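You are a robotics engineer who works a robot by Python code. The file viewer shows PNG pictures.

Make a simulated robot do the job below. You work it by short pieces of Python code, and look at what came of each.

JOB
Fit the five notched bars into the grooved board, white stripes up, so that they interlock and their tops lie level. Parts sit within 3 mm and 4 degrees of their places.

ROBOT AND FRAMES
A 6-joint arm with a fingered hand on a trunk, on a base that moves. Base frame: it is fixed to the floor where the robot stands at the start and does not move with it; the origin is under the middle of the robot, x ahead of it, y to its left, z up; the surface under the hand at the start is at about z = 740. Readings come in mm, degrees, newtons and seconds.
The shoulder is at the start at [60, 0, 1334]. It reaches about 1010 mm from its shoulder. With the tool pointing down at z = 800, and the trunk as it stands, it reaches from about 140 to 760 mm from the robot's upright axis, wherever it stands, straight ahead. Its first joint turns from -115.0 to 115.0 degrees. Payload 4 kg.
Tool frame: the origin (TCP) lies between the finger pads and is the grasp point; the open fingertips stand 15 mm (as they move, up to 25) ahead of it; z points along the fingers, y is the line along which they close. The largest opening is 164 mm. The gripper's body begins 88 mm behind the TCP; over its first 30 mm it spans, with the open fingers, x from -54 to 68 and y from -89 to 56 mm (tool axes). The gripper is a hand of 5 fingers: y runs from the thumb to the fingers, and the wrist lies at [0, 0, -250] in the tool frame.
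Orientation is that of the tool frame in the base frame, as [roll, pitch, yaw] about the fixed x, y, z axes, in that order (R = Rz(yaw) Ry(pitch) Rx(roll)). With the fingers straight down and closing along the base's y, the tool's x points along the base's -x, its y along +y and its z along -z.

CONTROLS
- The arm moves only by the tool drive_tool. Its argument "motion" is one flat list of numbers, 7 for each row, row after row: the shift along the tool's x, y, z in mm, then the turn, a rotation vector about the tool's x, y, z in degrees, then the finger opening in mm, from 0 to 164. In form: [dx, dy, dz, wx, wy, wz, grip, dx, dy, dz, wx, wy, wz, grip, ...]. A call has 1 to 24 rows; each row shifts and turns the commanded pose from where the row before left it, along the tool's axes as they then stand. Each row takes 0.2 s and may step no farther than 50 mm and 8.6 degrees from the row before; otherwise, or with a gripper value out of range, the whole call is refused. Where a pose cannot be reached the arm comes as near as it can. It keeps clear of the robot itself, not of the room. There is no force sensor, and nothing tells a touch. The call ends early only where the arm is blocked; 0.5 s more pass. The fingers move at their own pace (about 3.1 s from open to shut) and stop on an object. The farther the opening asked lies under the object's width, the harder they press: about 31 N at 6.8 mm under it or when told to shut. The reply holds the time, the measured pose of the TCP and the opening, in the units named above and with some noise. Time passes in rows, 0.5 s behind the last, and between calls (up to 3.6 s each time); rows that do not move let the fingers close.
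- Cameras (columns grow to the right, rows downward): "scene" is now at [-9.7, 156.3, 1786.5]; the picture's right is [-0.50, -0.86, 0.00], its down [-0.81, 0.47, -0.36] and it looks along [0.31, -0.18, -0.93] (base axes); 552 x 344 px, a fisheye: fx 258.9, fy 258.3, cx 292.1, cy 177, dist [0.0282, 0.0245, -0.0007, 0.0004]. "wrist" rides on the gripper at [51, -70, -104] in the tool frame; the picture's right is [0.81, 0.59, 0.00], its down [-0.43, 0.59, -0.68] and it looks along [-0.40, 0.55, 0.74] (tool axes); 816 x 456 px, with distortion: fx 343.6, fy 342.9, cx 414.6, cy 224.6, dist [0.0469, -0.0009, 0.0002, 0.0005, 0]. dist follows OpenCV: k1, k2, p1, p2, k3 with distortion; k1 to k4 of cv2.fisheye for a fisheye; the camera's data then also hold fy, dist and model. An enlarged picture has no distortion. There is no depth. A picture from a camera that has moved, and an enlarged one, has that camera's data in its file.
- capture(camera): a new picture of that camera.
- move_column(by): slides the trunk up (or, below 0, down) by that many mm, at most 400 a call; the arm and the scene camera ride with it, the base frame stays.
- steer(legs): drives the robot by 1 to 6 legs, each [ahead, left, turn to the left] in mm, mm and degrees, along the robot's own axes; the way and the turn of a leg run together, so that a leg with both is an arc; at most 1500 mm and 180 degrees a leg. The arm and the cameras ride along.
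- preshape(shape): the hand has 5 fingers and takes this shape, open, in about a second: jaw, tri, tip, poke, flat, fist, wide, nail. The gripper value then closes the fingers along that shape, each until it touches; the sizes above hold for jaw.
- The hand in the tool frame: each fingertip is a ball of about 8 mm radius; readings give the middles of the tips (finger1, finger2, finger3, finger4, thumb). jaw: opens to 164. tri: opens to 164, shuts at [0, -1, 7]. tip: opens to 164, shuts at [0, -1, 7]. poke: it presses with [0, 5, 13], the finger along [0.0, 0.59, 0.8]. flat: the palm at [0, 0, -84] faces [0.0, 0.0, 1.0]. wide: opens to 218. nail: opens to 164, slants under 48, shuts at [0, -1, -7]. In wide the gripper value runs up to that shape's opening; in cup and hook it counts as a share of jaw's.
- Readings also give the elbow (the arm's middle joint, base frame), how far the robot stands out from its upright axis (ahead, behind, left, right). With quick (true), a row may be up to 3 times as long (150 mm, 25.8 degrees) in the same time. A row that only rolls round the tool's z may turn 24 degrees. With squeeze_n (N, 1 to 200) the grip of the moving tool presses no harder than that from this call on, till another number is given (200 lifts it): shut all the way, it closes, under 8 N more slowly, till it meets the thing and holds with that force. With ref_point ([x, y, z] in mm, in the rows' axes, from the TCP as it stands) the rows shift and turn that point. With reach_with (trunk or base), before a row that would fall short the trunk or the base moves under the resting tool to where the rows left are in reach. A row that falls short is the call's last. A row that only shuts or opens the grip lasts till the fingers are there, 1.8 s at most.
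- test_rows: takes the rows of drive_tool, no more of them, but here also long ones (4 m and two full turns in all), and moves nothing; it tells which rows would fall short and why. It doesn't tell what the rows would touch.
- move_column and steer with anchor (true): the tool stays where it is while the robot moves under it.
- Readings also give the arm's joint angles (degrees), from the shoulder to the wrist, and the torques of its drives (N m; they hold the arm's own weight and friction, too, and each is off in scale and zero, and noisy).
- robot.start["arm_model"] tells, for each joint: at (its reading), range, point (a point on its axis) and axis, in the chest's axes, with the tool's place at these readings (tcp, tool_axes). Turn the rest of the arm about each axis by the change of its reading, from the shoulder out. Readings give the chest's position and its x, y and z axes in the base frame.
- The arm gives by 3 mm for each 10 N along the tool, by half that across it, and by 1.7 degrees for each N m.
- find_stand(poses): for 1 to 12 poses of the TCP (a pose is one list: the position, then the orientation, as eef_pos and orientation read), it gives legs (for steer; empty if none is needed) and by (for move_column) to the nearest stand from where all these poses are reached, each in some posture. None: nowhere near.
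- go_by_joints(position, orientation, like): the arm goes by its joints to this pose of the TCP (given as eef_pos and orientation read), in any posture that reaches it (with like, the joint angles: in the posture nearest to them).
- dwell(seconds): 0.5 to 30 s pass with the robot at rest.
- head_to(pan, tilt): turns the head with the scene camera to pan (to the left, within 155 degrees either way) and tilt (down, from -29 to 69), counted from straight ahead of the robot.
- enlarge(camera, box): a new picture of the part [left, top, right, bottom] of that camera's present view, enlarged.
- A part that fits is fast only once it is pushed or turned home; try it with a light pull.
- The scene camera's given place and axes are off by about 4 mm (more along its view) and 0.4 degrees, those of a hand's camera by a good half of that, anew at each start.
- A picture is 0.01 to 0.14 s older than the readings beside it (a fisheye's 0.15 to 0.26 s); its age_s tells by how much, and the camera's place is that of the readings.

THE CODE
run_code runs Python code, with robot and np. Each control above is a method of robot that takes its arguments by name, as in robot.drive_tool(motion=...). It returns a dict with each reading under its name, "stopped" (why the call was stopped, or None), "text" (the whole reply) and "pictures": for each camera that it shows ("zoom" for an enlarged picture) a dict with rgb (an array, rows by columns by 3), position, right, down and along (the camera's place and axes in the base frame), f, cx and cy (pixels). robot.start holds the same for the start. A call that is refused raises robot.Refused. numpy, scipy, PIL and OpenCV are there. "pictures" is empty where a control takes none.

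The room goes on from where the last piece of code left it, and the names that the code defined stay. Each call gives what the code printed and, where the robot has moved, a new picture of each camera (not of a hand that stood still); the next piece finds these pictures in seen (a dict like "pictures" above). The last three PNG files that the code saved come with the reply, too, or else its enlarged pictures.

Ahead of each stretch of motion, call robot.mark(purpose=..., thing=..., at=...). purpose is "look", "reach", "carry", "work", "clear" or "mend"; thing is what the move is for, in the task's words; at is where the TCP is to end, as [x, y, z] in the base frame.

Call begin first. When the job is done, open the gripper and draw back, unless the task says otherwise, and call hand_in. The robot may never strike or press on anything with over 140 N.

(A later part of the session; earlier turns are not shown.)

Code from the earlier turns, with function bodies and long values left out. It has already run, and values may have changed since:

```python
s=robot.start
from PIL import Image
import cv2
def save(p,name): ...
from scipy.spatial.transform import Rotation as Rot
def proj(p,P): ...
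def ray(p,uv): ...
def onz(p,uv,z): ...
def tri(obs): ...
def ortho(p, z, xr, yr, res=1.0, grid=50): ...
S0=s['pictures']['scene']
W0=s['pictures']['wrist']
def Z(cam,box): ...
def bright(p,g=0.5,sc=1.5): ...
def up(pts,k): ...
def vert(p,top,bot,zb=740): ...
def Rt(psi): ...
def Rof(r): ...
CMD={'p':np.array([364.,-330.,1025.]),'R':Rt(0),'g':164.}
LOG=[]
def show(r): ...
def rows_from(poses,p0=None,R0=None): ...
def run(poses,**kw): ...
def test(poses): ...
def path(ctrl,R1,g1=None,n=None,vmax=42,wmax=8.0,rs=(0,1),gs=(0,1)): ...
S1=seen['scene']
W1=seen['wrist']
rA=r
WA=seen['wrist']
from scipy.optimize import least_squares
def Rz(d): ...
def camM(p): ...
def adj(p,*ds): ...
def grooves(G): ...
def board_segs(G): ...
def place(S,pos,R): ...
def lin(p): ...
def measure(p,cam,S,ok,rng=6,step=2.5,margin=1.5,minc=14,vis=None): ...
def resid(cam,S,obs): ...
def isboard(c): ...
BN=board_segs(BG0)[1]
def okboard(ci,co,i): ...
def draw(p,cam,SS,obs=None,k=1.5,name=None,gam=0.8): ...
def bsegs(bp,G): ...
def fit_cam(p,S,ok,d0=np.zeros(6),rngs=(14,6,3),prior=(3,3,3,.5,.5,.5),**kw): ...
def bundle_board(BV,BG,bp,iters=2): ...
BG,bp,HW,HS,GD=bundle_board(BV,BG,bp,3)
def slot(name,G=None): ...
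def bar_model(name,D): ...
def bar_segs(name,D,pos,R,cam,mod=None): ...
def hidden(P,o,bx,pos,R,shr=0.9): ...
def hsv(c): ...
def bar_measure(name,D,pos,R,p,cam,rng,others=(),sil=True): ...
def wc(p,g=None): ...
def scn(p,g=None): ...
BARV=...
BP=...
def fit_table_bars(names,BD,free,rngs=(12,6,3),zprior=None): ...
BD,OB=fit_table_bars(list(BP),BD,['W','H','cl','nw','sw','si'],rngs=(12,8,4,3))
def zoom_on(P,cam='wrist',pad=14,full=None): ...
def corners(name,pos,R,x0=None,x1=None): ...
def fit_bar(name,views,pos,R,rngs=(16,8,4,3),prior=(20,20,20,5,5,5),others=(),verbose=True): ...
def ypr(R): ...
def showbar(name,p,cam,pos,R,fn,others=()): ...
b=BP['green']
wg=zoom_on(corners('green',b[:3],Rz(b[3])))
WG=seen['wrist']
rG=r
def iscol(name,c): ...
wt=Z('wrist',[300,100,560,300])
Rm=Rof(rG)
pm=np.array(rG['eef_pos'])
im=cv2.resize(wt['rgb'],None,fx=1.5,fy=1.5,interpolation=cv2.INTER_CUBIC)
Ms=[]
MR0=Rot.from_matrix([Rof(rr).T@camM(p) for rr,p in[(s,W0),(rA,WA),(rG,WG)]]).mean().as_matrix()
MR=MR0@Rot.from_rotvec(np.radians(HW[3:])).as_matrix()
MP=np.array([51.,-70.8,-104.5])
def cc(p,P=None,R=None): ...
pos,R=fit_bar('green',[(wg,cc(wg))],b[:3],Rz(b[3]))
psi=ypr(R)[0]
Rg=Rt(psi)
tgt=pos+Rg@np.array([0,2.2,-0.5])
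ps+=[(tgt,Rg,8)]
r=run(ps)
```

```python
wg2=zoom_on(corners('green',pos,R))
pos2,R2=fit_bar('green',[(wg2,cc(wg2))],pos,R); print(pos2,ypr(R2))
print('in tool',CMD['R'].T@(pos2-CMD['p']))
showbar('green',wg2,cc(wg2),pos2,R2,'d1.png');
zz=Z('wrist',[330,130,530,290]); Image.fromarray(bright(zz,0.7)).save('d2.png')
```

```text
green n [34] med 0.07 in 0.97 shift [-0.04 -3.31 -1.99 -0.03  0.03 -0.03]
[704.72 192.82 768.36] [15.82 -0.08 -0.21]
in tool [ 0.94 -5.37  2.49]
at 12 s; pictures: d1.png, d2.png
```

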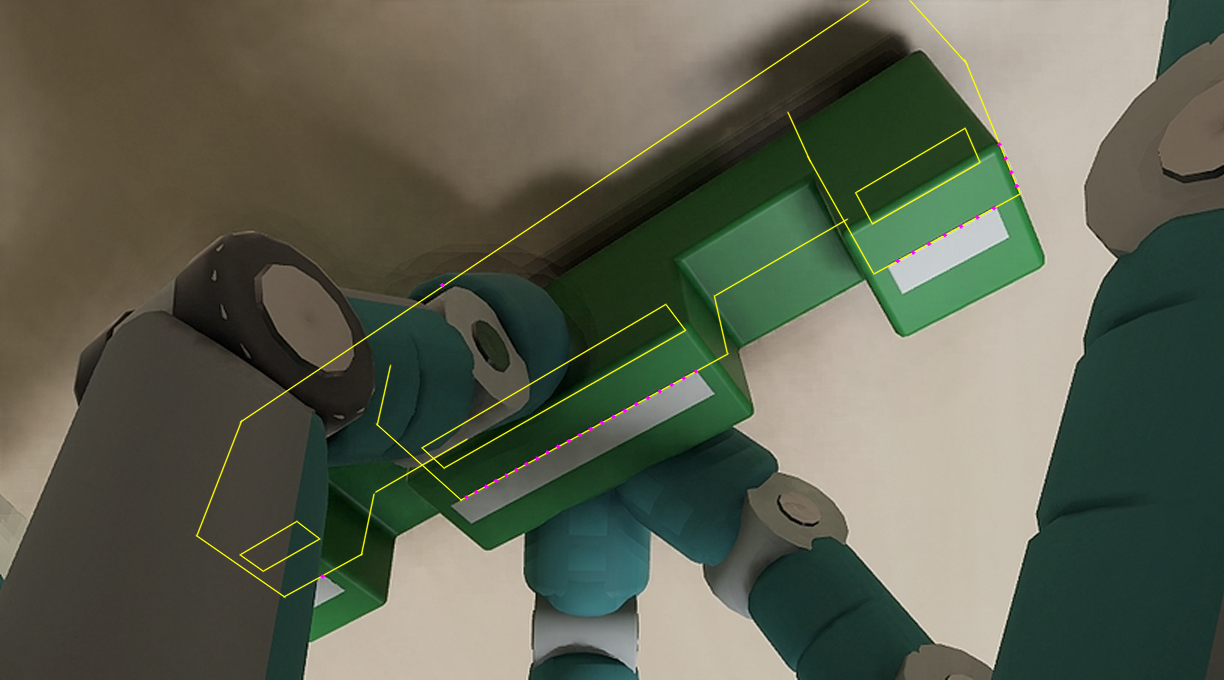

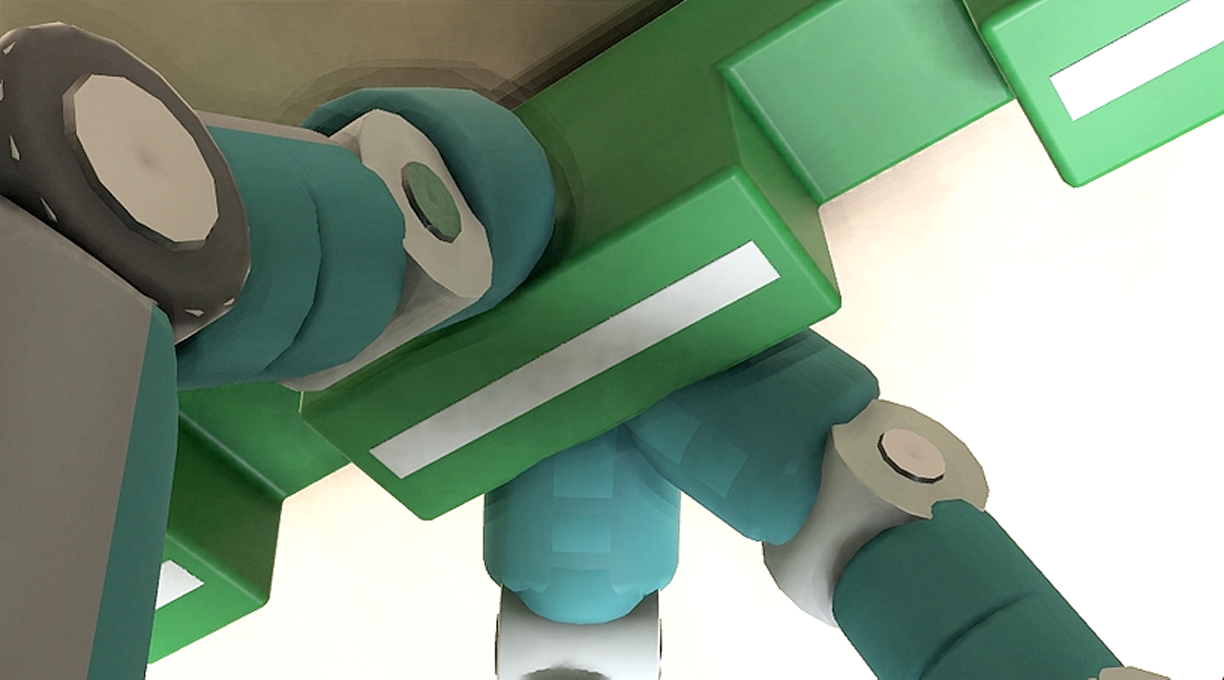

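```python
def fit_bar_multi(name,views,pos,R,offs=None,others=()):
    best=None; Rc=CMD['R']
    for off in (offs or [(0,0,0),(0,2,-4),(0,1,-2),(0,-2,2),(0,3,-6)]):
        P,Q=fit_bar(name,views,pos+Rc@np.array(off,float),R,rngs=(24,12,6),others=others,verbose=False)
        sc=0
        for p,cam in views:
            o=bar_measure(name,BD,P,Q,p,cam,3,others)[0]; sc+=(abs(resid(cam,bar_segs(name,BD,P,Q,cam)[0],o))<1).sum()
        if best is None or sc>best[0]: best=(sc,P,Q)
    return fit_bar(name,views,best[1],best[2],rngs=(5,3,3),others=others)
pos2,R2=fit_bar_multi('green',[(wg2,cc(wg2))],pos,R); print(pos2,ypr(R2))
print('in tool',CMD['R'].T@(pos2-CMD['p']))
showbar('green',wg2,cc(wg2),pos2,R2,'d1.png');
```

```text
green n [190] med 0.23 in 0.95 shift [-0.02 -0.01  0.01  0.03 -0.06 -0.04]
[703.14 200.97 773.33] [15.48 -0.56 -2.39]
in tool [ 0.24  2.9  -2.48]
at 12 s; pictures: d1.png
```

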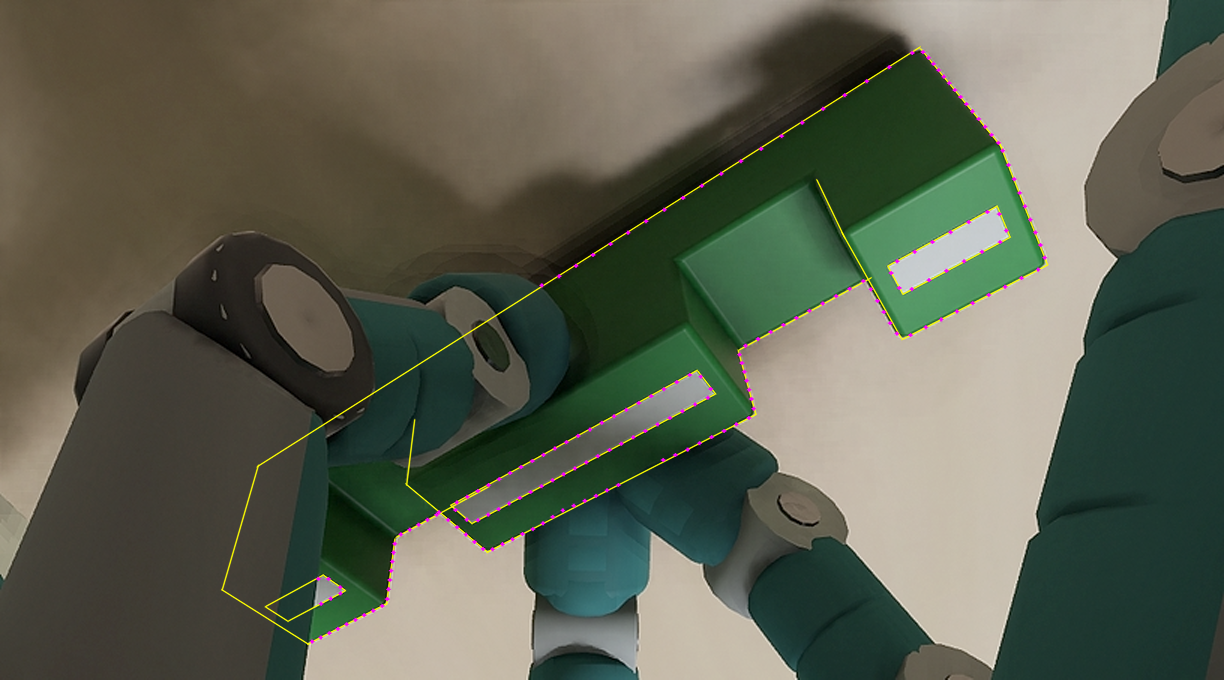

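```python
HELD={}
def set_held(pos,R): HELD['p']=CMD['R'].T@(pos-CMD['p']); HELD['R']=CMD['R'].T@R
def held_now(): return CMD['p']+CMD['R']@HELD['p'],CMD['R']@HELD['R']
def tool_for(pos,R):
    Q=R@HELD['R'].T; return pos-Q@HELD['p'],Q
def seat(name,h,bpos=None,bR=None,flip=False):
    """bar pose with its bottom h above the board's top"""
    bpos=bp[:3] if bpos is None else bpos; bR=Rz(bp[3]) if bR is None else bR
    c,a,L,N=slot(name); return bpos+bR@np.array([c[0],c[1],h+BD['H']]),bR@Rz(a+(180 if flip else 0))
set_held(pos2,R2)
P,Q=tool_for(*seat('green',12)); print(P,ypr(Q))
robot.mark(purpose='carry',thing='green notched bar',at=[float(v) for v in tool_for(*seat('green',-12))[0]])
ps=path([CMD['p']+[0,0,100],P+[0,0,70],P],Q,vmax=36,rs=(0.1,0.85))
print(len(ps),test(ps))
r=run(ps); print(r['fingertips'])
```

```text
[400.92  32.05 799.6 ] [179.16  -0.55 177.6 ]
14 every row is in reach
fingertips at the last pose, as now bent (base frame): [[299.0, 0.0, 801.0], [395.0, 46.0, 797.0], [407.0, 46.0, 797.0], [502.0, -3.0, 800.0], [400.0, 17.0, 795.0]]
t 15.7 stop None pos [399.2, 32.7, 799.7] ori [177.9, -0.4, 179.3] w 21.5
  meas-cmd [-1.72  0.65  0.1 ] rot [-0.3  -0.14  0.14] q [-3.6, 33.2, 0.0, 135.8, 11.5, 11.4, -97.1] tau [-1.92, -17.32, 0.14, -2.41, 0.1, 0.07, 0.01]
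[[99.3, -31.9, 0.5], [6.8, 12.2, 4.6], [-7.3, 11.6, 4.9], [-99.6, -31.9, 0.2], [0.2, -16.6, 5.6]]
at 16 s; pictures: scene, wrist
```

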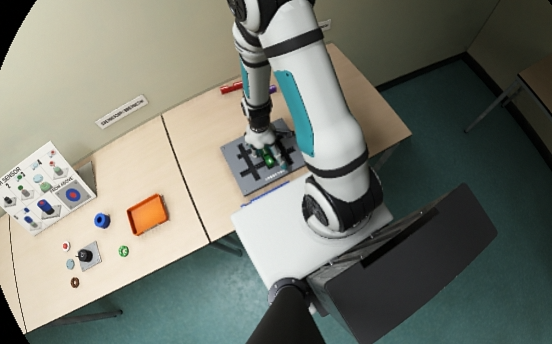

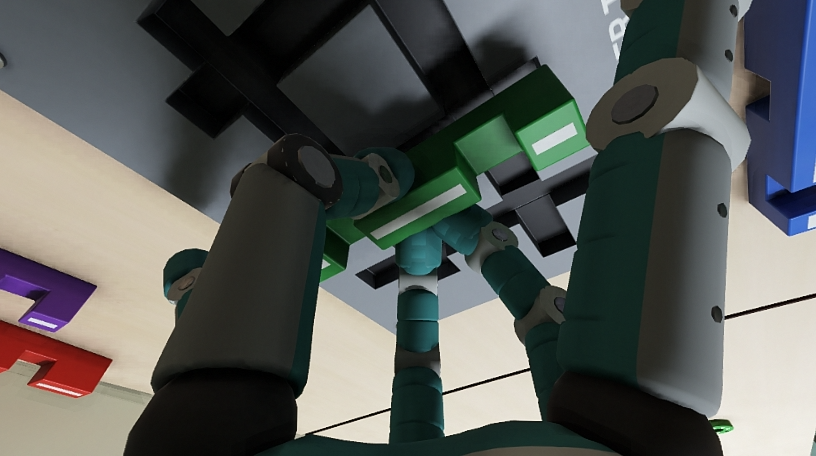

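```python
def isboard(c): return c[2]>22 and 0.97<c[2]/max(c[0],1)<1.45 and 0.97<c[1]/max(c[0],1)<1.25 and c[2]>c[1]-1
def okboard(ci,co,i):
    if not isboard(ci): return False
    if BN[i]=='O': return (co[0]>co[2]*1.05) and co[0]>ci[0]
    return co.max()<0.75*ci.max() and co.max()-co.min()<12 and co[0]>co[1]-4
BS=board_segs(BG)[0]
def fit_board(views,pos,R,rngs=(20,8,4,3),others=(),prior=(20,20,20,3,3,3),verbose=True):
    x=np.zeros(6); T=lambda x:(pos+x[:3],Rot.from_rotvec(np.radians(x[3:])).as_matrix()@R)
    for rg in rngs:
        OB=[]
        for p,cam in views:
            def vis(P,i):
                v=np.ones(len(P),bool)
                for bx,ps_,R_ in others: v&=~hidden(P,np.array(cam['position']),bx,ps_,R_,shr=-0.7)
                return v
            OB.append(measure(p,cam,place(BS,*T(x)),okboard,rng=rg,step=1.5,minc=12,vis=vis))
        F=lambda x:np.concatenate([resid(cam,place(BS,*T(x)),o) for (p,cam),o in zip(views,OB)]+[x/np.array(prior)])
        x=least_squares(F,x,loss='cauchy' if rg<=8 else 'soft_l1',f_scale=0.6).x
    res=F(x)[:-6]
    if verbose: print('board n',[len(o) for o in OB],'med',np.median(abs(res)).round(2),'in',(abs(res)<1).mean().round(2),'shift',x)
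    return (*T(x),OB)
PLACED=[]
def boxes(names,bpos,bR): return [(bar_model(n,BD)[2],*seat(n,-GDEP,bpos,bR)) for n in names]
GDEP=12.
def rel(name,pos,R,bpos,bR):
    P0,R0=seat(name,0,bpos,bR); Rr=R0.T@R; pr=R0.T@(pos-P0); L=slot(name)[2]/2-0.8
    ends=np.array([pr+Rr@np.array([sx*L,0,-30])-np.array([sx*L,0,-30]) for sx in(-1,1)])
    print('  rel top',pr,'ypr',ypr(Rr),'| bottom ends (along,across,up): -',ends[0],'+',ends[1]); return pr,Rr,ends
def survey(name,bguess=None,boxes_=None,draw_=True):
    full=robot.capture(camera='wrist')['pictures']['wrist']
    pos,R=held_now()
    zb=zoom_on(corners(name,pos,R),full=full,pad=25)
    zs=[Z('wrist',b) for b in (boxes_ or [[130,0,400,230],[340,0,640,170],[330,140,620,340]])]
    pos,R=fit_bar_multi(name,[(zb,cc(zb))],pos,R,offs=[(0,0,0),(0,-2,1),(0,2,-1)])
    old=dict(HELD); set_held(pos,R); print('  held',HELD['p'],'moved',HELD['p']-old['p'],Rot.from_matrix(HELD['R']@old['R'].T).as_rotvec(degrees=True))
    bpos,bR=bguess or (bp[:3],Rz(bp[3])); oth=[(bar_model(name,BD)[2],pos,R)]+boxes(PLACED,bpos,bR)
    wide=Z('wrist',[100,0,716,400])
    bpos,bR,_=fit_board([(wide,cc(wide))],bpos,bR,rngs=(16,8),others=oth,verbose=False)
    bpos,bR,OB=fit_board([(z,cc(z)) for z in zs+[zb]],bpos,bR,rngs=(8,4,3),others=oth)
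    print('  board',bpos,ypr(bR)); out=rel(name,pos,R,bpos,bR)
    if draw_:
        obs,SS=bar_measure(name,BD,pos,R,zb,cc(zb),3); draw(zb,cc(zb),np.r_[SS,place(BS,bpos,bR)],np.r_[obs,OB[-1]],name='d1.png',gam=0.6)
        o=measure(wide,cc(wide),place(BS,bpos,bR),okboard,rng=3,step=1.5,minc=12); draw(wide,cc(wide),place(BS,bpos,bR),o,name='d2.png',gam=0.6)
    return dict(pos=pos,R=R,bpos=bpos,bR=bR,zs=zs,zb=zb,full=full,cmd=dict(CMD),rel=out)
sv=survey('green')
```

```text
green n [185] med 0.23 in 0.92 shift [-0.02 -0.03  0.04  0.1   0.02  0.01]
  held [ 0.01  1.31 -1.94] moved [-0.23 -1.58  0.55] [-0.42  0.15  0.28]
board n [153, 64, 213, 253] med 0.15 in 0.91 shift [-0.02  0.02  0.08  0.04  0.01  0.02]
  board [367.28  36.88 760.49] [-1.5   0.08  0.24]
  rel top [-1.4  -2.55 11.16] ypr [-0.02  0.09  0.17] | bottom ends (along,across,up): - [-1.45 -2.44 11.26] + [-1.45 -2.48 11.06]
at 16 s; pictures: d1.png, d2.png
```

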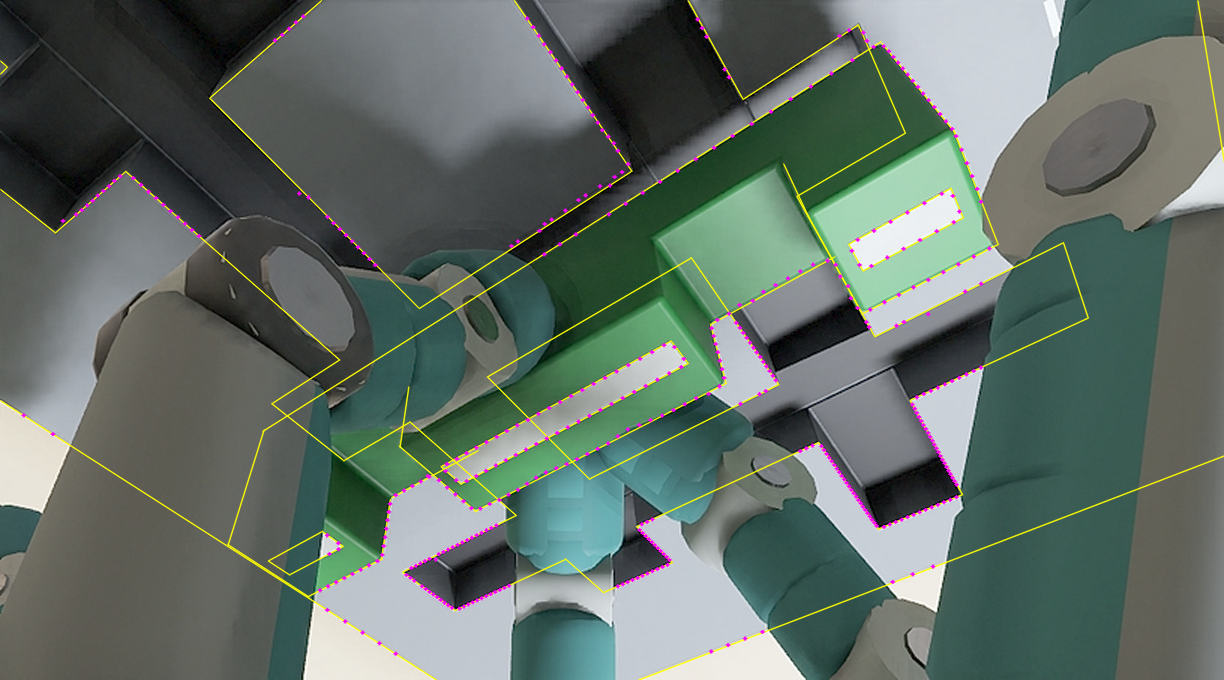

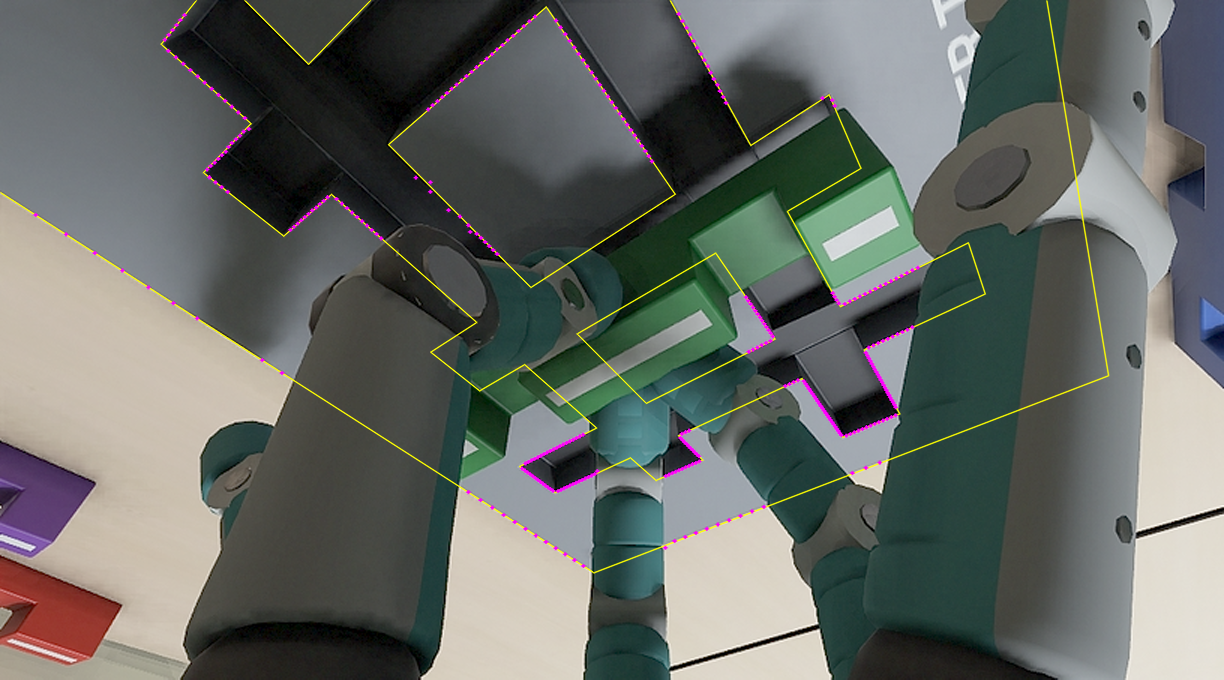

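```python
def scene_check(name,sv,box=None,fn='d3.png'):
    full=robot.capture(camera='scene')['pictures']['scene']
    pts=np.r_[place(BS[:-4],sv['bpos'],sv['bR'])[:,0],corners(name,sv['pos'],sv['R'])]
    z=zoom_on(pts,'scene',pad=4,full=full); cam=adj(z,HS)
    oth=[(bar_model(name,BD)[2],sv['pos'],sv['R'])]+boxes(PLACED,sv['bpos'],sv['bR'])
    b2,R2,OB=fit_board([(z,cam)],sv['bpos'],sv['bR'],rngs=(10,5,3),others=oth,prior=(3,3,1,.1,.1,.5))
    # move the camera so that the board is where the wrist saw it
    Q=sv['bR']@R2.T; cam=dict(cam); cam['position']=sv['bpos']+Q@(cam['position']-b2)
    for k in('right','down','along'): cam[k]=Q@cam[k]
    P,R=fit_bar(name,[(z,cam)],sv['pos'],sv['R'],rngs=(4,3),prior=(5,5,.05,.02,.02,1))
    print('scene only (height from wrist):'); rel(name,P,R,sv['bpos'],sv['bR'])
    obs,SS=bar_measure(name,BD,P,R,z,cam,3); draw(z,cam,np.r_[SS,place(BS,sv['bpos'],sv['bR'])],np.r_[obs,OB[0]],name=fn,k=2,gam=0.7)
    return z,cam
zz,camz=scene_check('green',sv)
```

```text
board n [561] med 0.12 in 0.97 shift [-1.65 -1.14  0.32 -0.18 -0.11  0.28]
green n [120] med 0.21 in 0.99 shift [ 1.28 -0.68  0.    0.   -0.    0.15]
scene only (height from wrist):
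  rel top [-0.11 -3.2  11.16] ypr [0.13 0.09 0.17] | bottom ends (along,across,up): - [-0.15 -3.26 11.26] + [-0.15 -2.95 11.06]
at 16 s; pictures: d3.png
```

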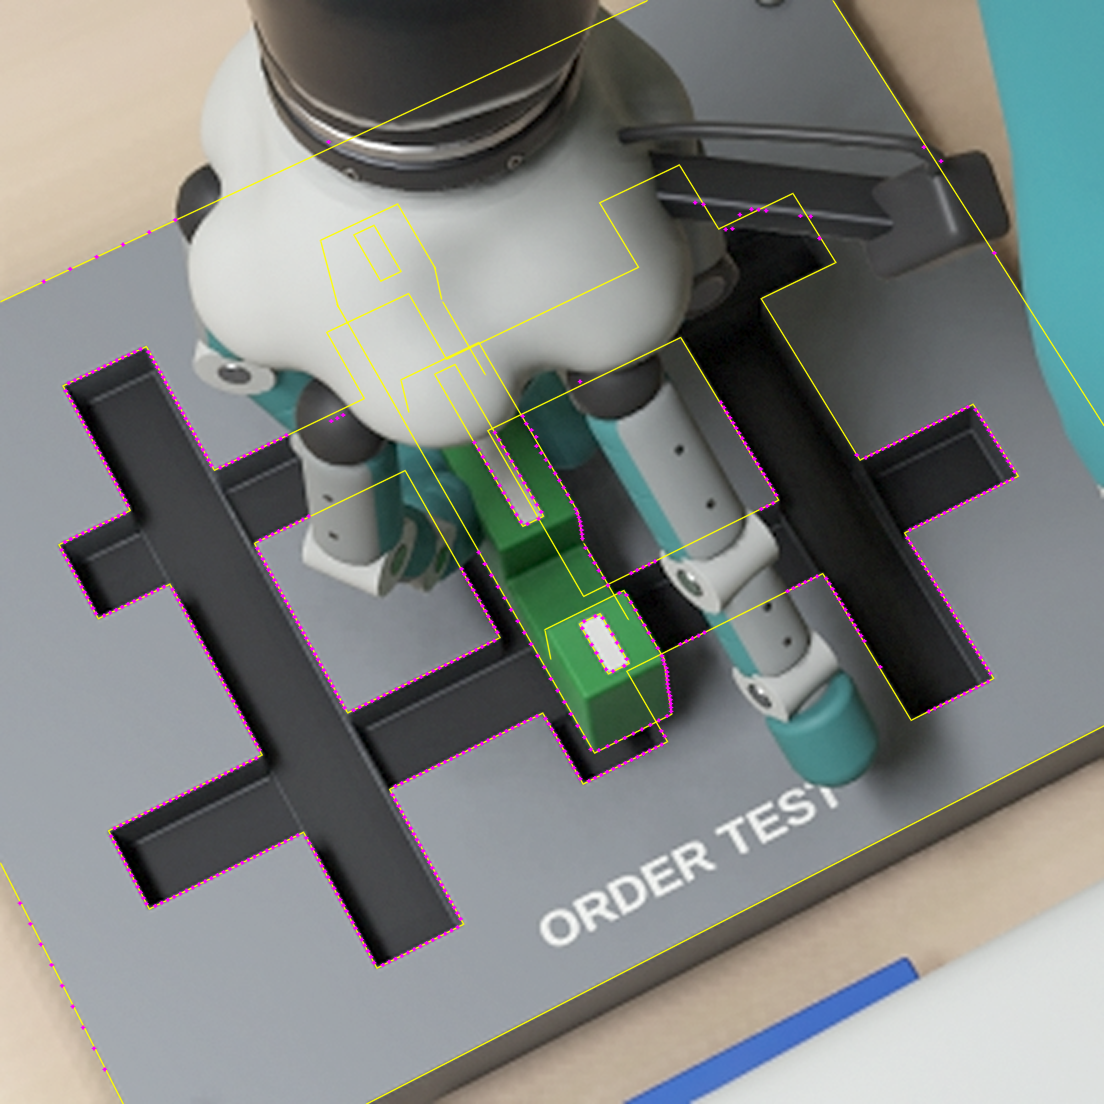

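```python
def joint(name,sv,scene=None,free=(),fs=False,verbose=True,ws=1.0):
    """everything in the frame of the wrist's board pose; cameras and bar free"""
    bpos,bR=sv['bpos'],sv['bR']; C=sv['cmd']; SB=place(BS,bpos,bR)
    V=[(z,cc(z,C['p'],C['R']),0) for z in sv['zs']+[sv['zb']]]+([(scene[0],scene[1],1)] if scene else [])
    x=np.r_[np.zeros(19),[BD[k] for k in free]]; x0=x.copy()
    def un(x):
        D=dict(BD); D.update(zip(free,x[19:])); cams=[]
        for z,c,g in V:
            c=adj(c,x[6+6*g:12+6*g])
            if fs and g==0: c['f']=c['f']*(1+x[18]/100)
            cams.append(c)
        return sv['pos']+x[:3],Rot.from_rotvec(np.radians(x[3:6])).as_matrix()@sv['R'],cams,D
    for it in range(2):
        P,R,cams,D=un(x); oth=[(bar_model(name,BD)[2],P,R)]+boxes(PLACED,bpos,bR); OBb=[]; OBr=[]
        for (z,_,g),cam in zip(V,cams):
            def vis(Pp,i):
                v=np.ones(len(Pp),bool)
                for bx,ps_,R_ in oth: v&=~hidden(Pp,np.array(cam['position']),bx,ps_,R_,shr=-0.7)
                return v
            OBb.append(measure(z,cam,SB,okboard,rng=4,step=1.5,minc=12,vis=vis)); OBr.append(bar_measure(name,D,P,R,z,cam,4,oth[1:])[0])
        def F(x,parts=False):
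            P,R,cams,D=un(x); mod=bar_model(name,D); out=[]
            for (z,_,g),cam,ob,orr in zip(V,cams,OBb,OBr):
                w=ws if g else 1.
                out+=[w*resid(cam,SB,ob),w*resid(cam,bar_segs(name,D,P,R,cam,mod)[0],orr)]
            if parts: return out
            return np.concatenate(out+[x[:12]/5,x[12:18]/np.array([5,5,2,.15,.15,.15]),x[18:19]/0.5,(x[19:]-x0[19:])/1.0])
        x=least_squares(F,x,loss='cauchy',f_scale=0.5,x_scale='jac').x
    P,R,cams,D=un(x)
    if verbose: print([(len(o),round(float(np.median(abs(o))),2)) for o in F(x,True) if len(o)],'cam',x[6:12],'f%',x[18].round(2),{k:round(float(D[k]),2) for k in free})
    rel(name,P,R,bpos,bR); return P,R,cams,D
joint('green',sv); joint('green',sv,(zz,camz)); joint('green',sv,(zz,camz),fs=True)
joint('green',sv,(zz,camz),free=('W','H','cl','nw','nd','sw','si','sz','r'));
joint('green',sv,(zz,camz),free=('W','H','cl','nw','nd','sw','si','sz','r'),fs=True);
```

```text
[(153, 0.24), (48, 0.36), (63, 1.06), (67, 0.43), (213, 0.13), (139, 0.31), (264, 0.12), (188, 0.22)] cam [ 0.01 -0.    0.   -0.   -0.   -0.  ] f% 0.0 {}
  rel top [-1.42 -2.53 11.15] ypr [-0.01  0.07  0.11] | bottom ends (along,across,up): - [-1.46 -2.46 11.24] + [-1.46 -2.49 11.07]
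[(154, 0.29), (48, 0.43), (62, 0.98), (67, 0.38), (213, 0.16), (138, 0.24), (265, 0.14), (187, 0.2), (563, 0.14), (120, 0.41)] cam [-0.07 -0.01 -0.02 -0.    0.02  0.01] f% 0.0 {}
  rel top [-1.35 -2.72 11.36] ypr [0.2  0.31 0.07] | bottom ends (along,across,up): - [-1.51 -2.91 11.71] + [-1.51 -2.46 11.02]
[(154, 0.29), (48, 0.43), (62, 0.96), (67, 0.37), (213, 0.16), (138, 0.24), (263, 0.13), (187, 0.21), (563, 0.14), (120, 0.4)] cam [-0.08  0.01  0.04  0.    0.02  0.01] f% -0.04 {}
  rel top [-1.34 -2.72 11.36] ypr [0.2  0.31 0.07] | bottom ends (along,across,up): - [-1.5  -2.91 11.71] + [-1.5  -2.46 11.01]
[(152, 0.25), (48, 0.17), (62, 0.97), (67, 0.13), (212, 0.14), (139, 0.14), (262, 0.12), (188, 0.1), (564, 0.13), (122, 0.24)] cam [-0.02  0.01 -0.01  0.    0.    0.  ] f% -0.0 {'W': 19.64, 'H': 30.03, 'cl': 1.93, 'nw': 21.35, 'nd': 15.23, 'sw': 4.93, 'si': 2.87, 'sz': 0.2, 'r': 1.0}
  rel top [-1.48 -2.95 11.72] ypr [0.3  0.45 0.65] | bottom ends (along,across,up): - [-1.71 -2.94 12.23] + [-1.72 -2.27 11.21]
[(154, 0.27), (48, 0.17), (62, 0.94), (67, 0.14), (212, 0.13), (138, 0.14), (261, 0.12), (187, 0.09), (564, 0.13), (122, 0.24)] cam [-0.03  0.05  0.2   0.02  0.    0.01] f% -0.14 {'W': 19.66, 'H': 29.95, 'cl': 1.96, 'nw': 21.35, 'nd': 15.23, 'sw': 4.93, 'si': 2.87, 'sz': 0.23, 'r': 0.98}
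  rel top [-1.46 -2.95 11.69] ypr [0.29 0.45 0.62] | bottom ends (along,across,up): - [-1.69 -2.95 12.21] + [-1.7  -2.3  11.18]
at 16 s; pictures: none, as the robot has not moved
```

```python
def calib_dims(items,free):
    """items: (name,[(p,cam)..],pos,R)"""
    global BD
    x=np.r_[[BD[k] for k in free],np.zeros(6*len(items))]; x0=x.copy(); nf=len(free)
    def un(x):
        D=dict(BD); D.update(zip(free,x[:nf]))
        return D,[(it[2]+x[nf+6*i:nf+6*i+3],Rot.from_rotvec(np.radians(x[nf+6*i+3:nf+6*i+6])).as_matrix()@it[3]) for i,it in enumerate(items)]
    for k in range(2):
        D,PS=un(x); OB=[[bar_measure(it[0],D,*T,p,cam,4)[0] for p,cam in it[1]] for it,T in zip(items,PS)]
        def F(x,parts=False):
            D,PS=un(x); out=[]
            for it,T,ob in zip(items,PS,OB):
                mod=bar_model(it[0],D)
                for (p,cam),o in zip(it[1],ob): out.append(resid(cam,bar_segs(it[0],D,*T,cam,mod)[0],o))
            return out if parts else np.concatenate(out+[(x-x0)/5])
        x=least_squares(F,x,loss='cauchy',f_scale=0.4,x_scale='jac').x
    D,PS=un(x); print([(len(o),round(float(np.median(abs(o))),2)) for o in F(x,True)]); print({k:round(float(v),2) for k,v in D.items()})
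    for it,T in zip(items,PS): print(it[0],T[0],ypr(T[1]))
    return D
PG=dict(p=np.array([704.3,194.7,812]),R=Rt(16)); CG2=LOG[-2][0]
items=[('green',[(wg,cc(wg,PG['p'],PG['R']))],pos,R),('green',[(wg2,cc(wg2,CG2['p'],CG2['R']))],pos2,R2),('green',[(z,cc(z)) for z in sv['zs']+[sv['zb']]],sv['pos'],sv['R'])]
items+=[(n,[BARV[n][0]],BP[n][:3],Rz(BP[n][3])) for n in('green','red','purple','orange')]
BD=calib_dims(items,['W','H','cl','nw','nd','sw','si','sz','r'])
z=sv['zs'][1]; SB=place(BS,sv['bpos'],sv['bR']); o=measure(z,cc(z),SB,okboard,rng=4,step=1.5,minc=12); draw(z,cc(z),[],o,name='d1.png',gam=0.6)
z=sv['zs'][0]; o=measure(z,cc(z),SB,okboard,rng=4,step=1.5,minc=12); draw(z,cc(z),[],o,name='d2.png',gam=0.6);
```

```text
[(214, 0.07), (190, 0.06), (48, 0.2), (67, 0.09), (137, 0.11), (188, 0.07), (206, 0.05), (376, 0.09), (280, 0.07), (239, 0.13)]
{'W': 19.88, 'H': 30.23, 'cl': 1.3, 'nw': 21.15, 'nd': 15.24, 'sw': 4.98, 'si': 2.97, 'sz': 0.11, 'r': 1.2}
green [704.82 196.16 770.44] [15.87 -0.11 -0.05]
green [703.23 200.97 773.49] [15.6  -0.43 -2.1 ]
green [401.02  33.25 801.75] [-1.4   0.28  0.69]
green [704.38 194.83 770.76] [16.02 -0.02 -0.12]
red [755.23 -55.62 770.1 ] [79.85 -0.03 -0.31]
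purple [661.42 -82.23 770.39] [88.67  0.07 -0.32]
orange [ 573.11 -276.17  770.4 ] [89.03  0.2  -0.07]
at 16 s; pictures: d1.png, d2.png
```

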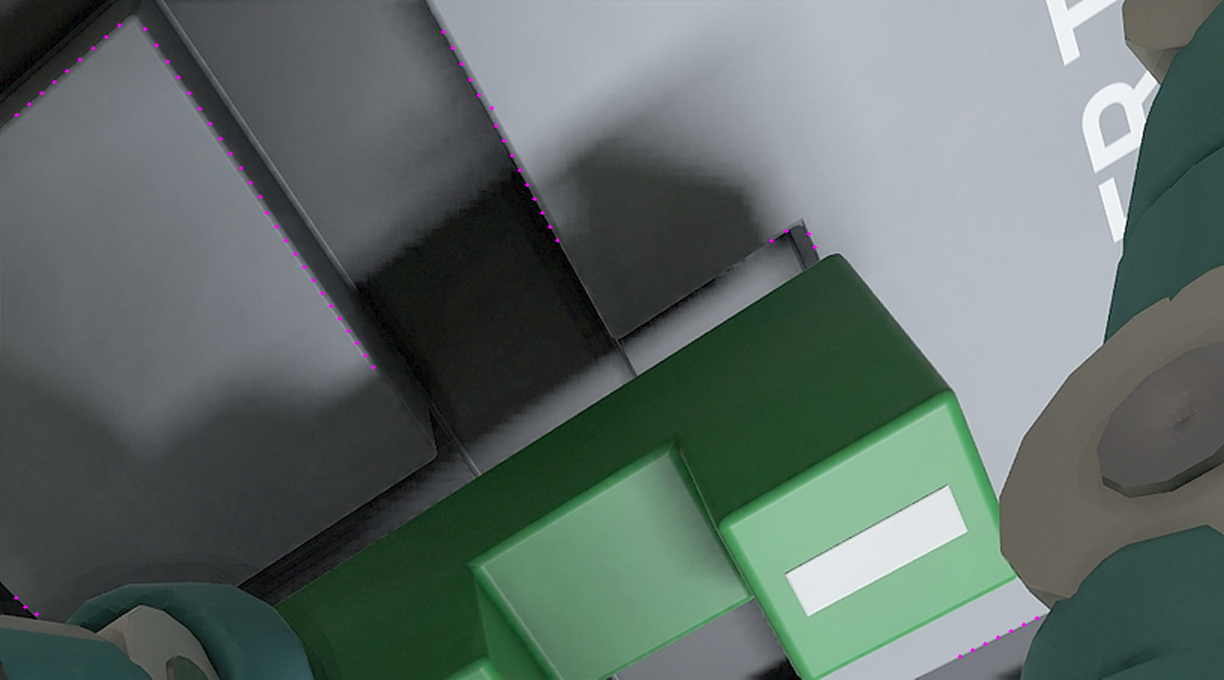

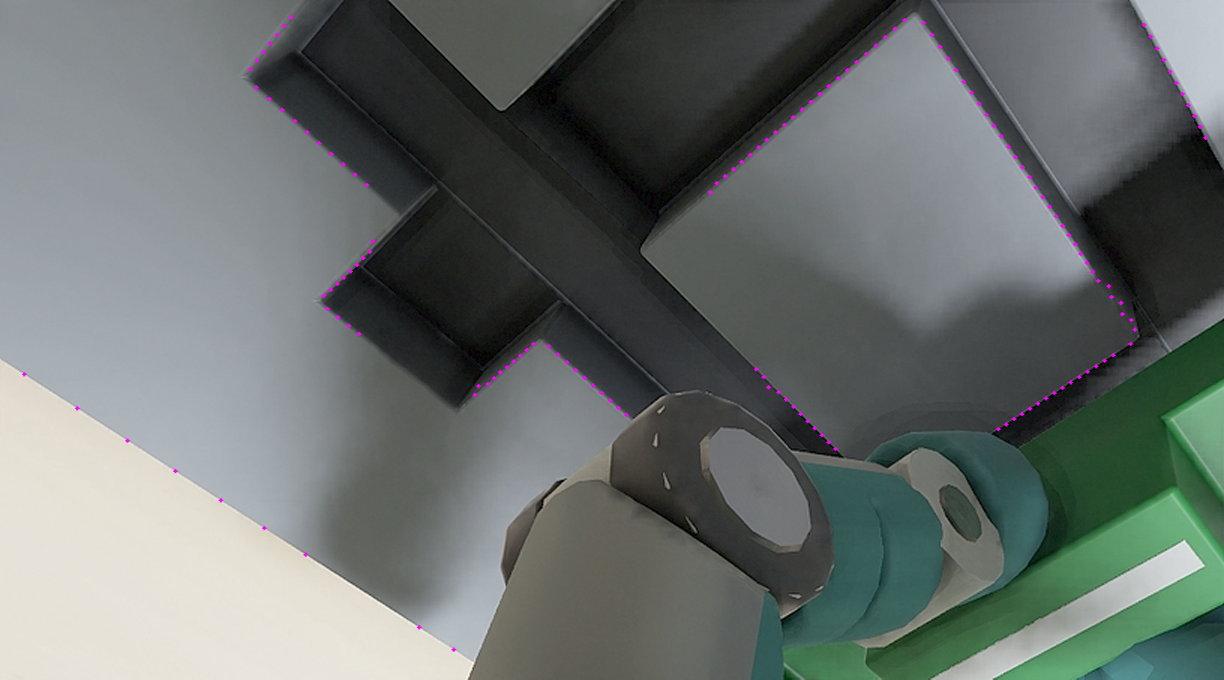

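```python
sv=survey('green',draw_=False); zz,camz=scene_check('green',sv,fn=None)
Pj,Rj,cams,_=joint('green',sv,(zz,camz))
# groove depth from the floor line in the V1 end
z=sv['zs'][2]; Image.fromarray(bright(z,0.6)).save('d1.png')
```

```text
green n [187] med 0.08 in 0.89 shift [ 0.01 -0.03  0.04  0.11  0.07  0.05]
  held [-0.08  1.29 -2.09] moved [-0.09 -0.03 -0.15] [-0.22  0.1  -0.11]
board n [152, 60, 212, 251] med 0.14 in 0.92 shift [-0.02  0.01  0.08  0.04  0.01  0.02]
  board [367.29  36.88 760.49] [-1.49  0.09  0.24]
  rel top [-1.33 -2.57 11.08] ypr [0.09 0.18 0.38] | bottom ends (along,across,up): - [-1.42 -2.47 11.29] + [-1.42 -2.27 10.88]
board n [562] med 0.12 in 0.97 shift [-1.66 -1.13  0.32 -0.18 -0.12  0.27]
green n [120] med 0.15 in 0.99 shift [ 1.17 -0.65 -0.    0.   -0.    0.05]
scene only (height from wrist):
  rel top [-0.14 -3.19 11.09] ypr [0.13 0.18 0.38] | bottom ends (along,across,up): - [-0.23 -3.15 11.3 ] + [-0.23 -2.84 10.88]
[(153, 0.27), (46, 0.23), (59, 1.0), (67, 0.25), (212, 0.17), (137, 0.17), (259, 0.12), (188, 0.12), (563, 0.14), (121, 0.58)] cam [-0.1   0.   -0.02  0.    0.03  0.01] f% 0.0 {}
  rel top [-1.27 -2.71 11.24] ypr [0.23 0.36 0.53] | bottom ends (along,across,up): - [-1.47 -2.69 11.65] + [-1.47 -2.17 10.83]
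at 16 s; pictures: d1.png
```

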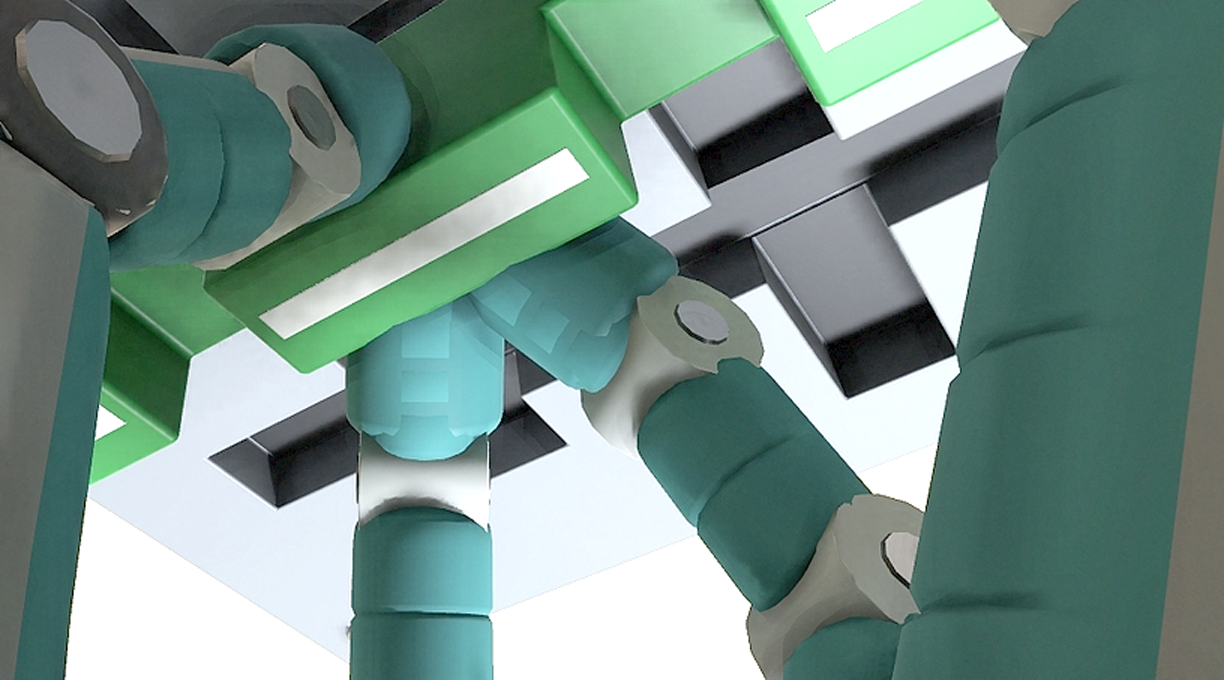

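```python
z=sv['zs'][2]; cam=cc(z); top=onz(cam,up([(277,507)],1.5),sv['bpos'][2])[0]; d=ray(cam,up([(271,455)],1.5))[0]; o=cam['position']
t=np.dot(top[:2]-o[:2],d[:2])/np.dot(d[:2],d[:2]); print('groove depth',top[2]-(o+t*d)[2])
def goto_seat(name,h,sv,n=3,rest=2,g=None,**kw):
    P,Q=tool_for(*seat(name,h,sv['bpos'],sv['bR']))
    ps=path([P],Q,n=n); ps+=[ps[-1]]*rest
    return run(ps,**kw)
r=goto_seat('green',2.5,sv)
sv=survey('green',(sv['bpos'],sv['bR'])); zz,camz=scene_check('green',sv)
```

```text
groove depth 13.184645816239595
t 16.7 stop None pos [402.5, 34.0, 790.2] ori [177.9, -0.5, 178.8] w 21.5
  meas-cmd [ 0.2  -0.61 -0.83] rot [ 0.09  0.13 -0.27] q [-4.1, 34.7, 0.0, 134.9, 11.9, 10.8, -96.6] tau [-1.48, -17.46, -0.08, -2.13, 0.32, 0.11, -0.05]
green n [188] med 0.09 in 0.91 shift [ 0.   -0.04  0.05  0.1   0.09  0.07]
  held [-0.03  1.04 -2.05] moved [ 0.05 -0.25  0.04] [ 0.01  0.01 -0.22]
board n [111, 52, 196, 192] med 0.16 in 0.91 shift [-0.    0.01  0.05  0.06  0.01  0.03]
  board [366.5   36.64 759.37] [-1.09 -0.13 -0.03]
  rel top [ 0.86 -0.41  3.44] ypr [-0.19  0.21  0.27] | bottom ends (along,across,up): - [ 0.75 -0.05  3.68] + [ 0.75 -0.48  3.21]
board n [533] med 0.1 in 0.98 shift [-0.79 -1.12  1.1   0.05  0.03 -0.15]
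green n [121] med 0.15 in 0.98 shift [ 0.13 -0.01 -0.    0.   -0.    0.06]
scene only (height from wrist):
  rel top [ 0.99 -0.41  3.44] ypr [-0.13  0.21  0.27] | bottom ends (along,across,up): - [ 0.88 -0.13  3.68] + [ 0.88 -0.41  3.21]
at 17 s; pictures: scene, wrist, d1.png, d2.png, d3.png
```

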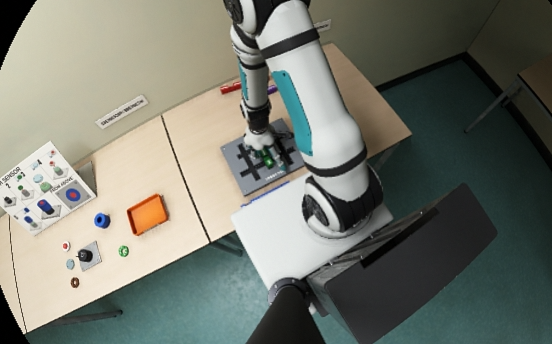

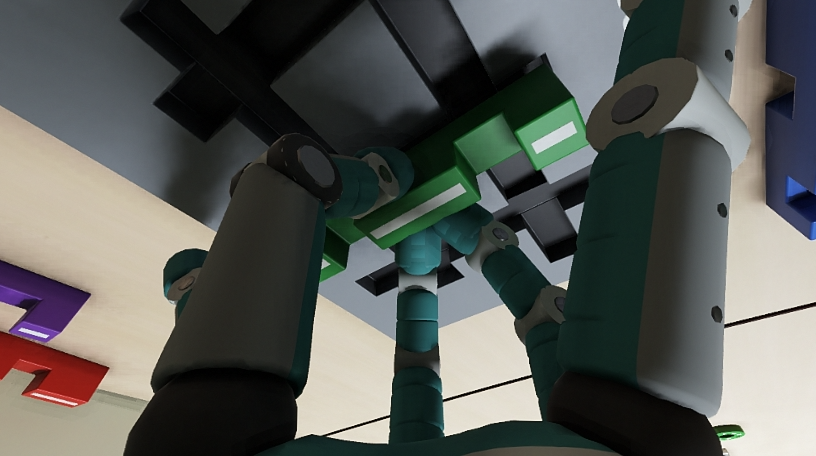

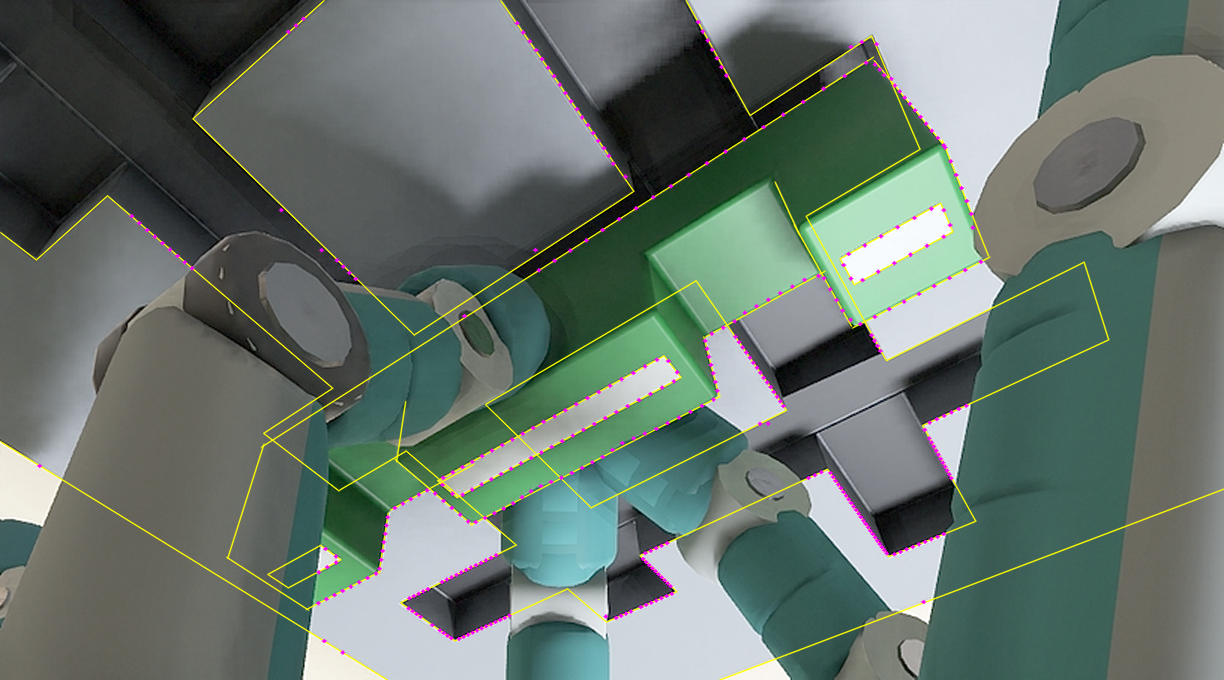

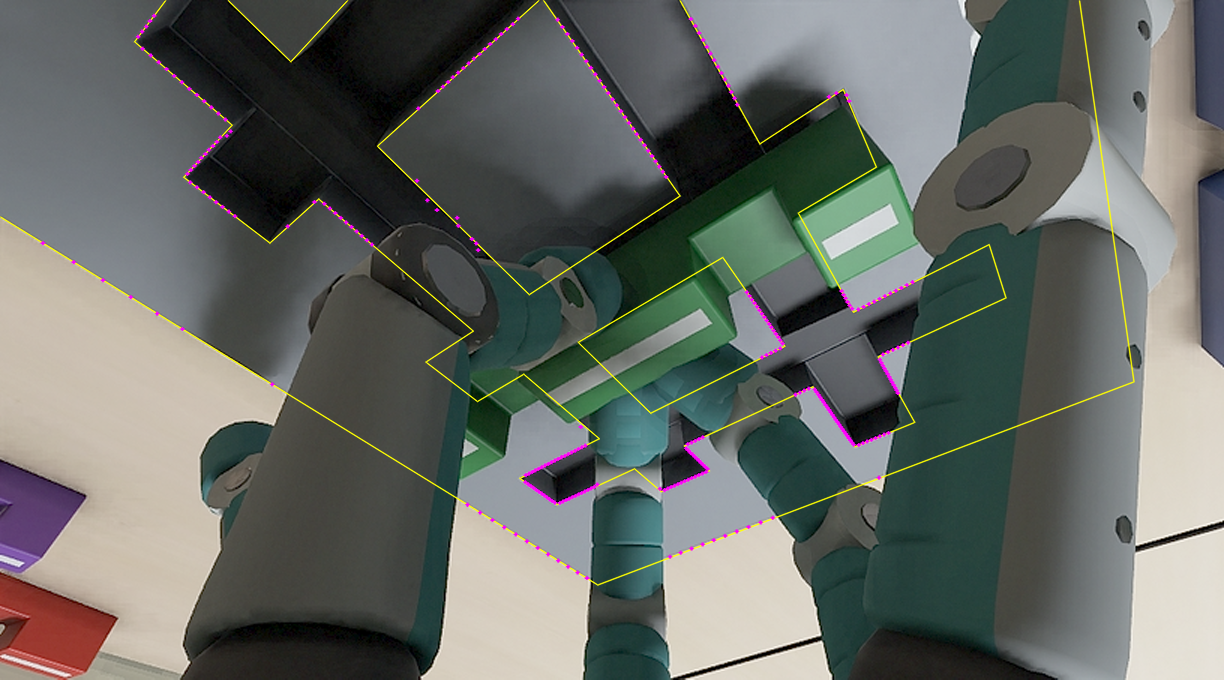

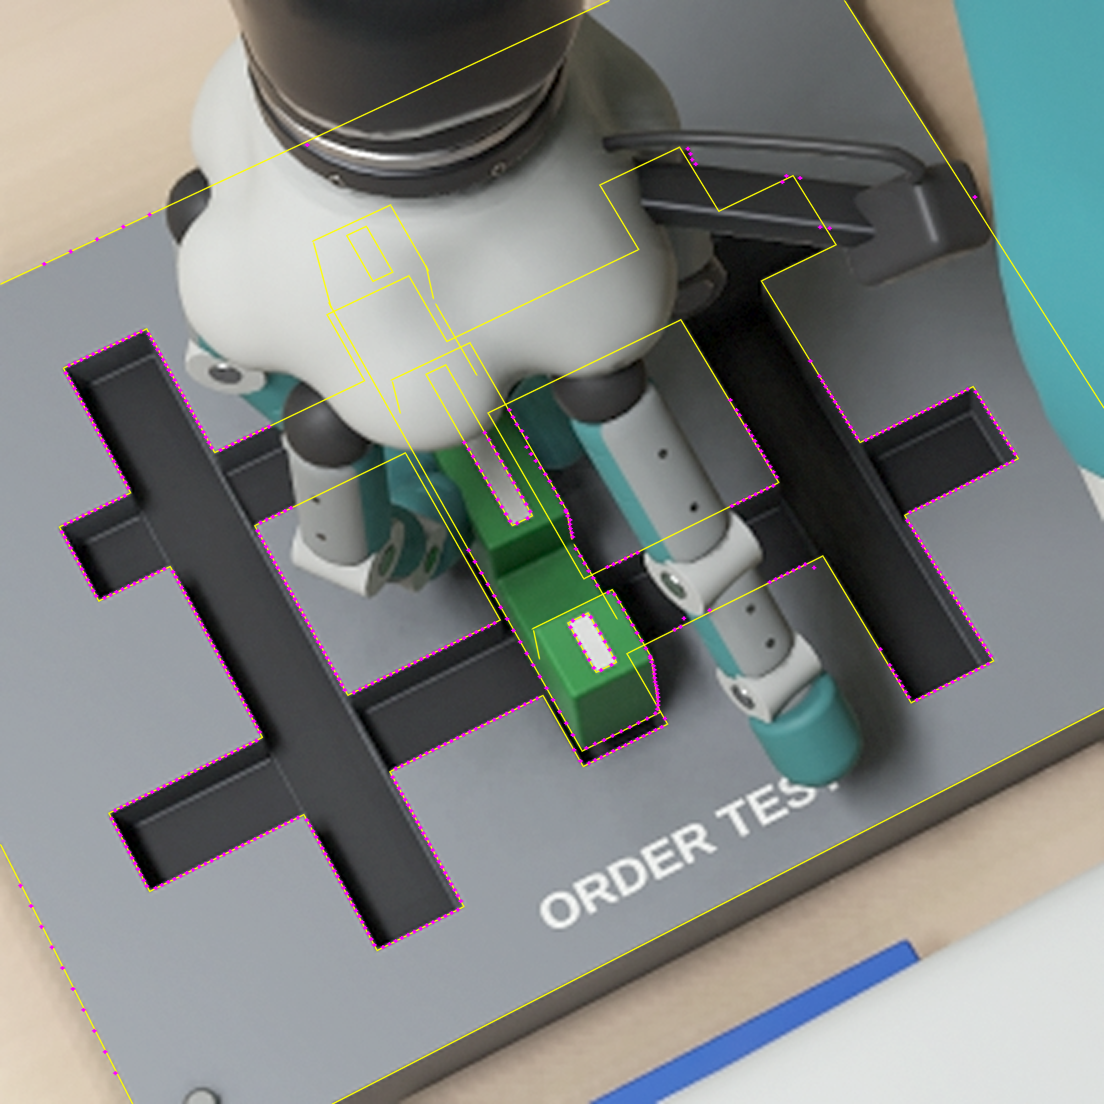

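```python
def seat_poses(name,hs,sv,g=None):
    return [(*tool_for(*seat(name,h,sv['bpos'],sv['bR'])),CMD['g'] if g is None else g) for h in hs]
r=run(seat_poses('green',[2.2,1,-1,-3,-4.5,-4.5],sv))
sv=survey('green',(sv['bpos'],sv['bR']),draw_=False)
```

```text
t 18.2 stop None pos [400.7, 36.2, 784.5] ori [178.2, -0.2, 179.6] w 21.4
  meas-cmd [-0.77  1.19  1.41] rot [0.06 0.04 0.34] q [-4.5, 36.0, 0.0, 134.8, 11.8, 9.2, -96.6] tau [-1.89, -15.09, 0.41, -1.05, 0.1, 0.68, 0.1]
green n [174] med 0.1 in 0.94 shift [-0.01 -0.03  0.04  0.04  0.03  0.03]
  held [-0.67  0.27 -1.89] moved [-0.64 -0.77  0.16] [0.07 3.33 0.37]
board n [90, 48, 203, 189] med 0.18 in 0.91 shift [ 0.03  0.   -0.03  0.08 -0.01  0.06]
  board [366.37  36.43 759.09] [-1.41 -0.02  0.  ]
  rel top [ 0.71 -0.34 -4.34] ypr [ 0.05  3.24 -0.13] | bottom ends (along,across,up): - [-0.88 -0.47 -0.62] + [-1.08 -0.35 -7.96]
at 18 s; pictures: scene, wrist, 079_zoom.png, 080_zoom.png, 081_zoom.png
```

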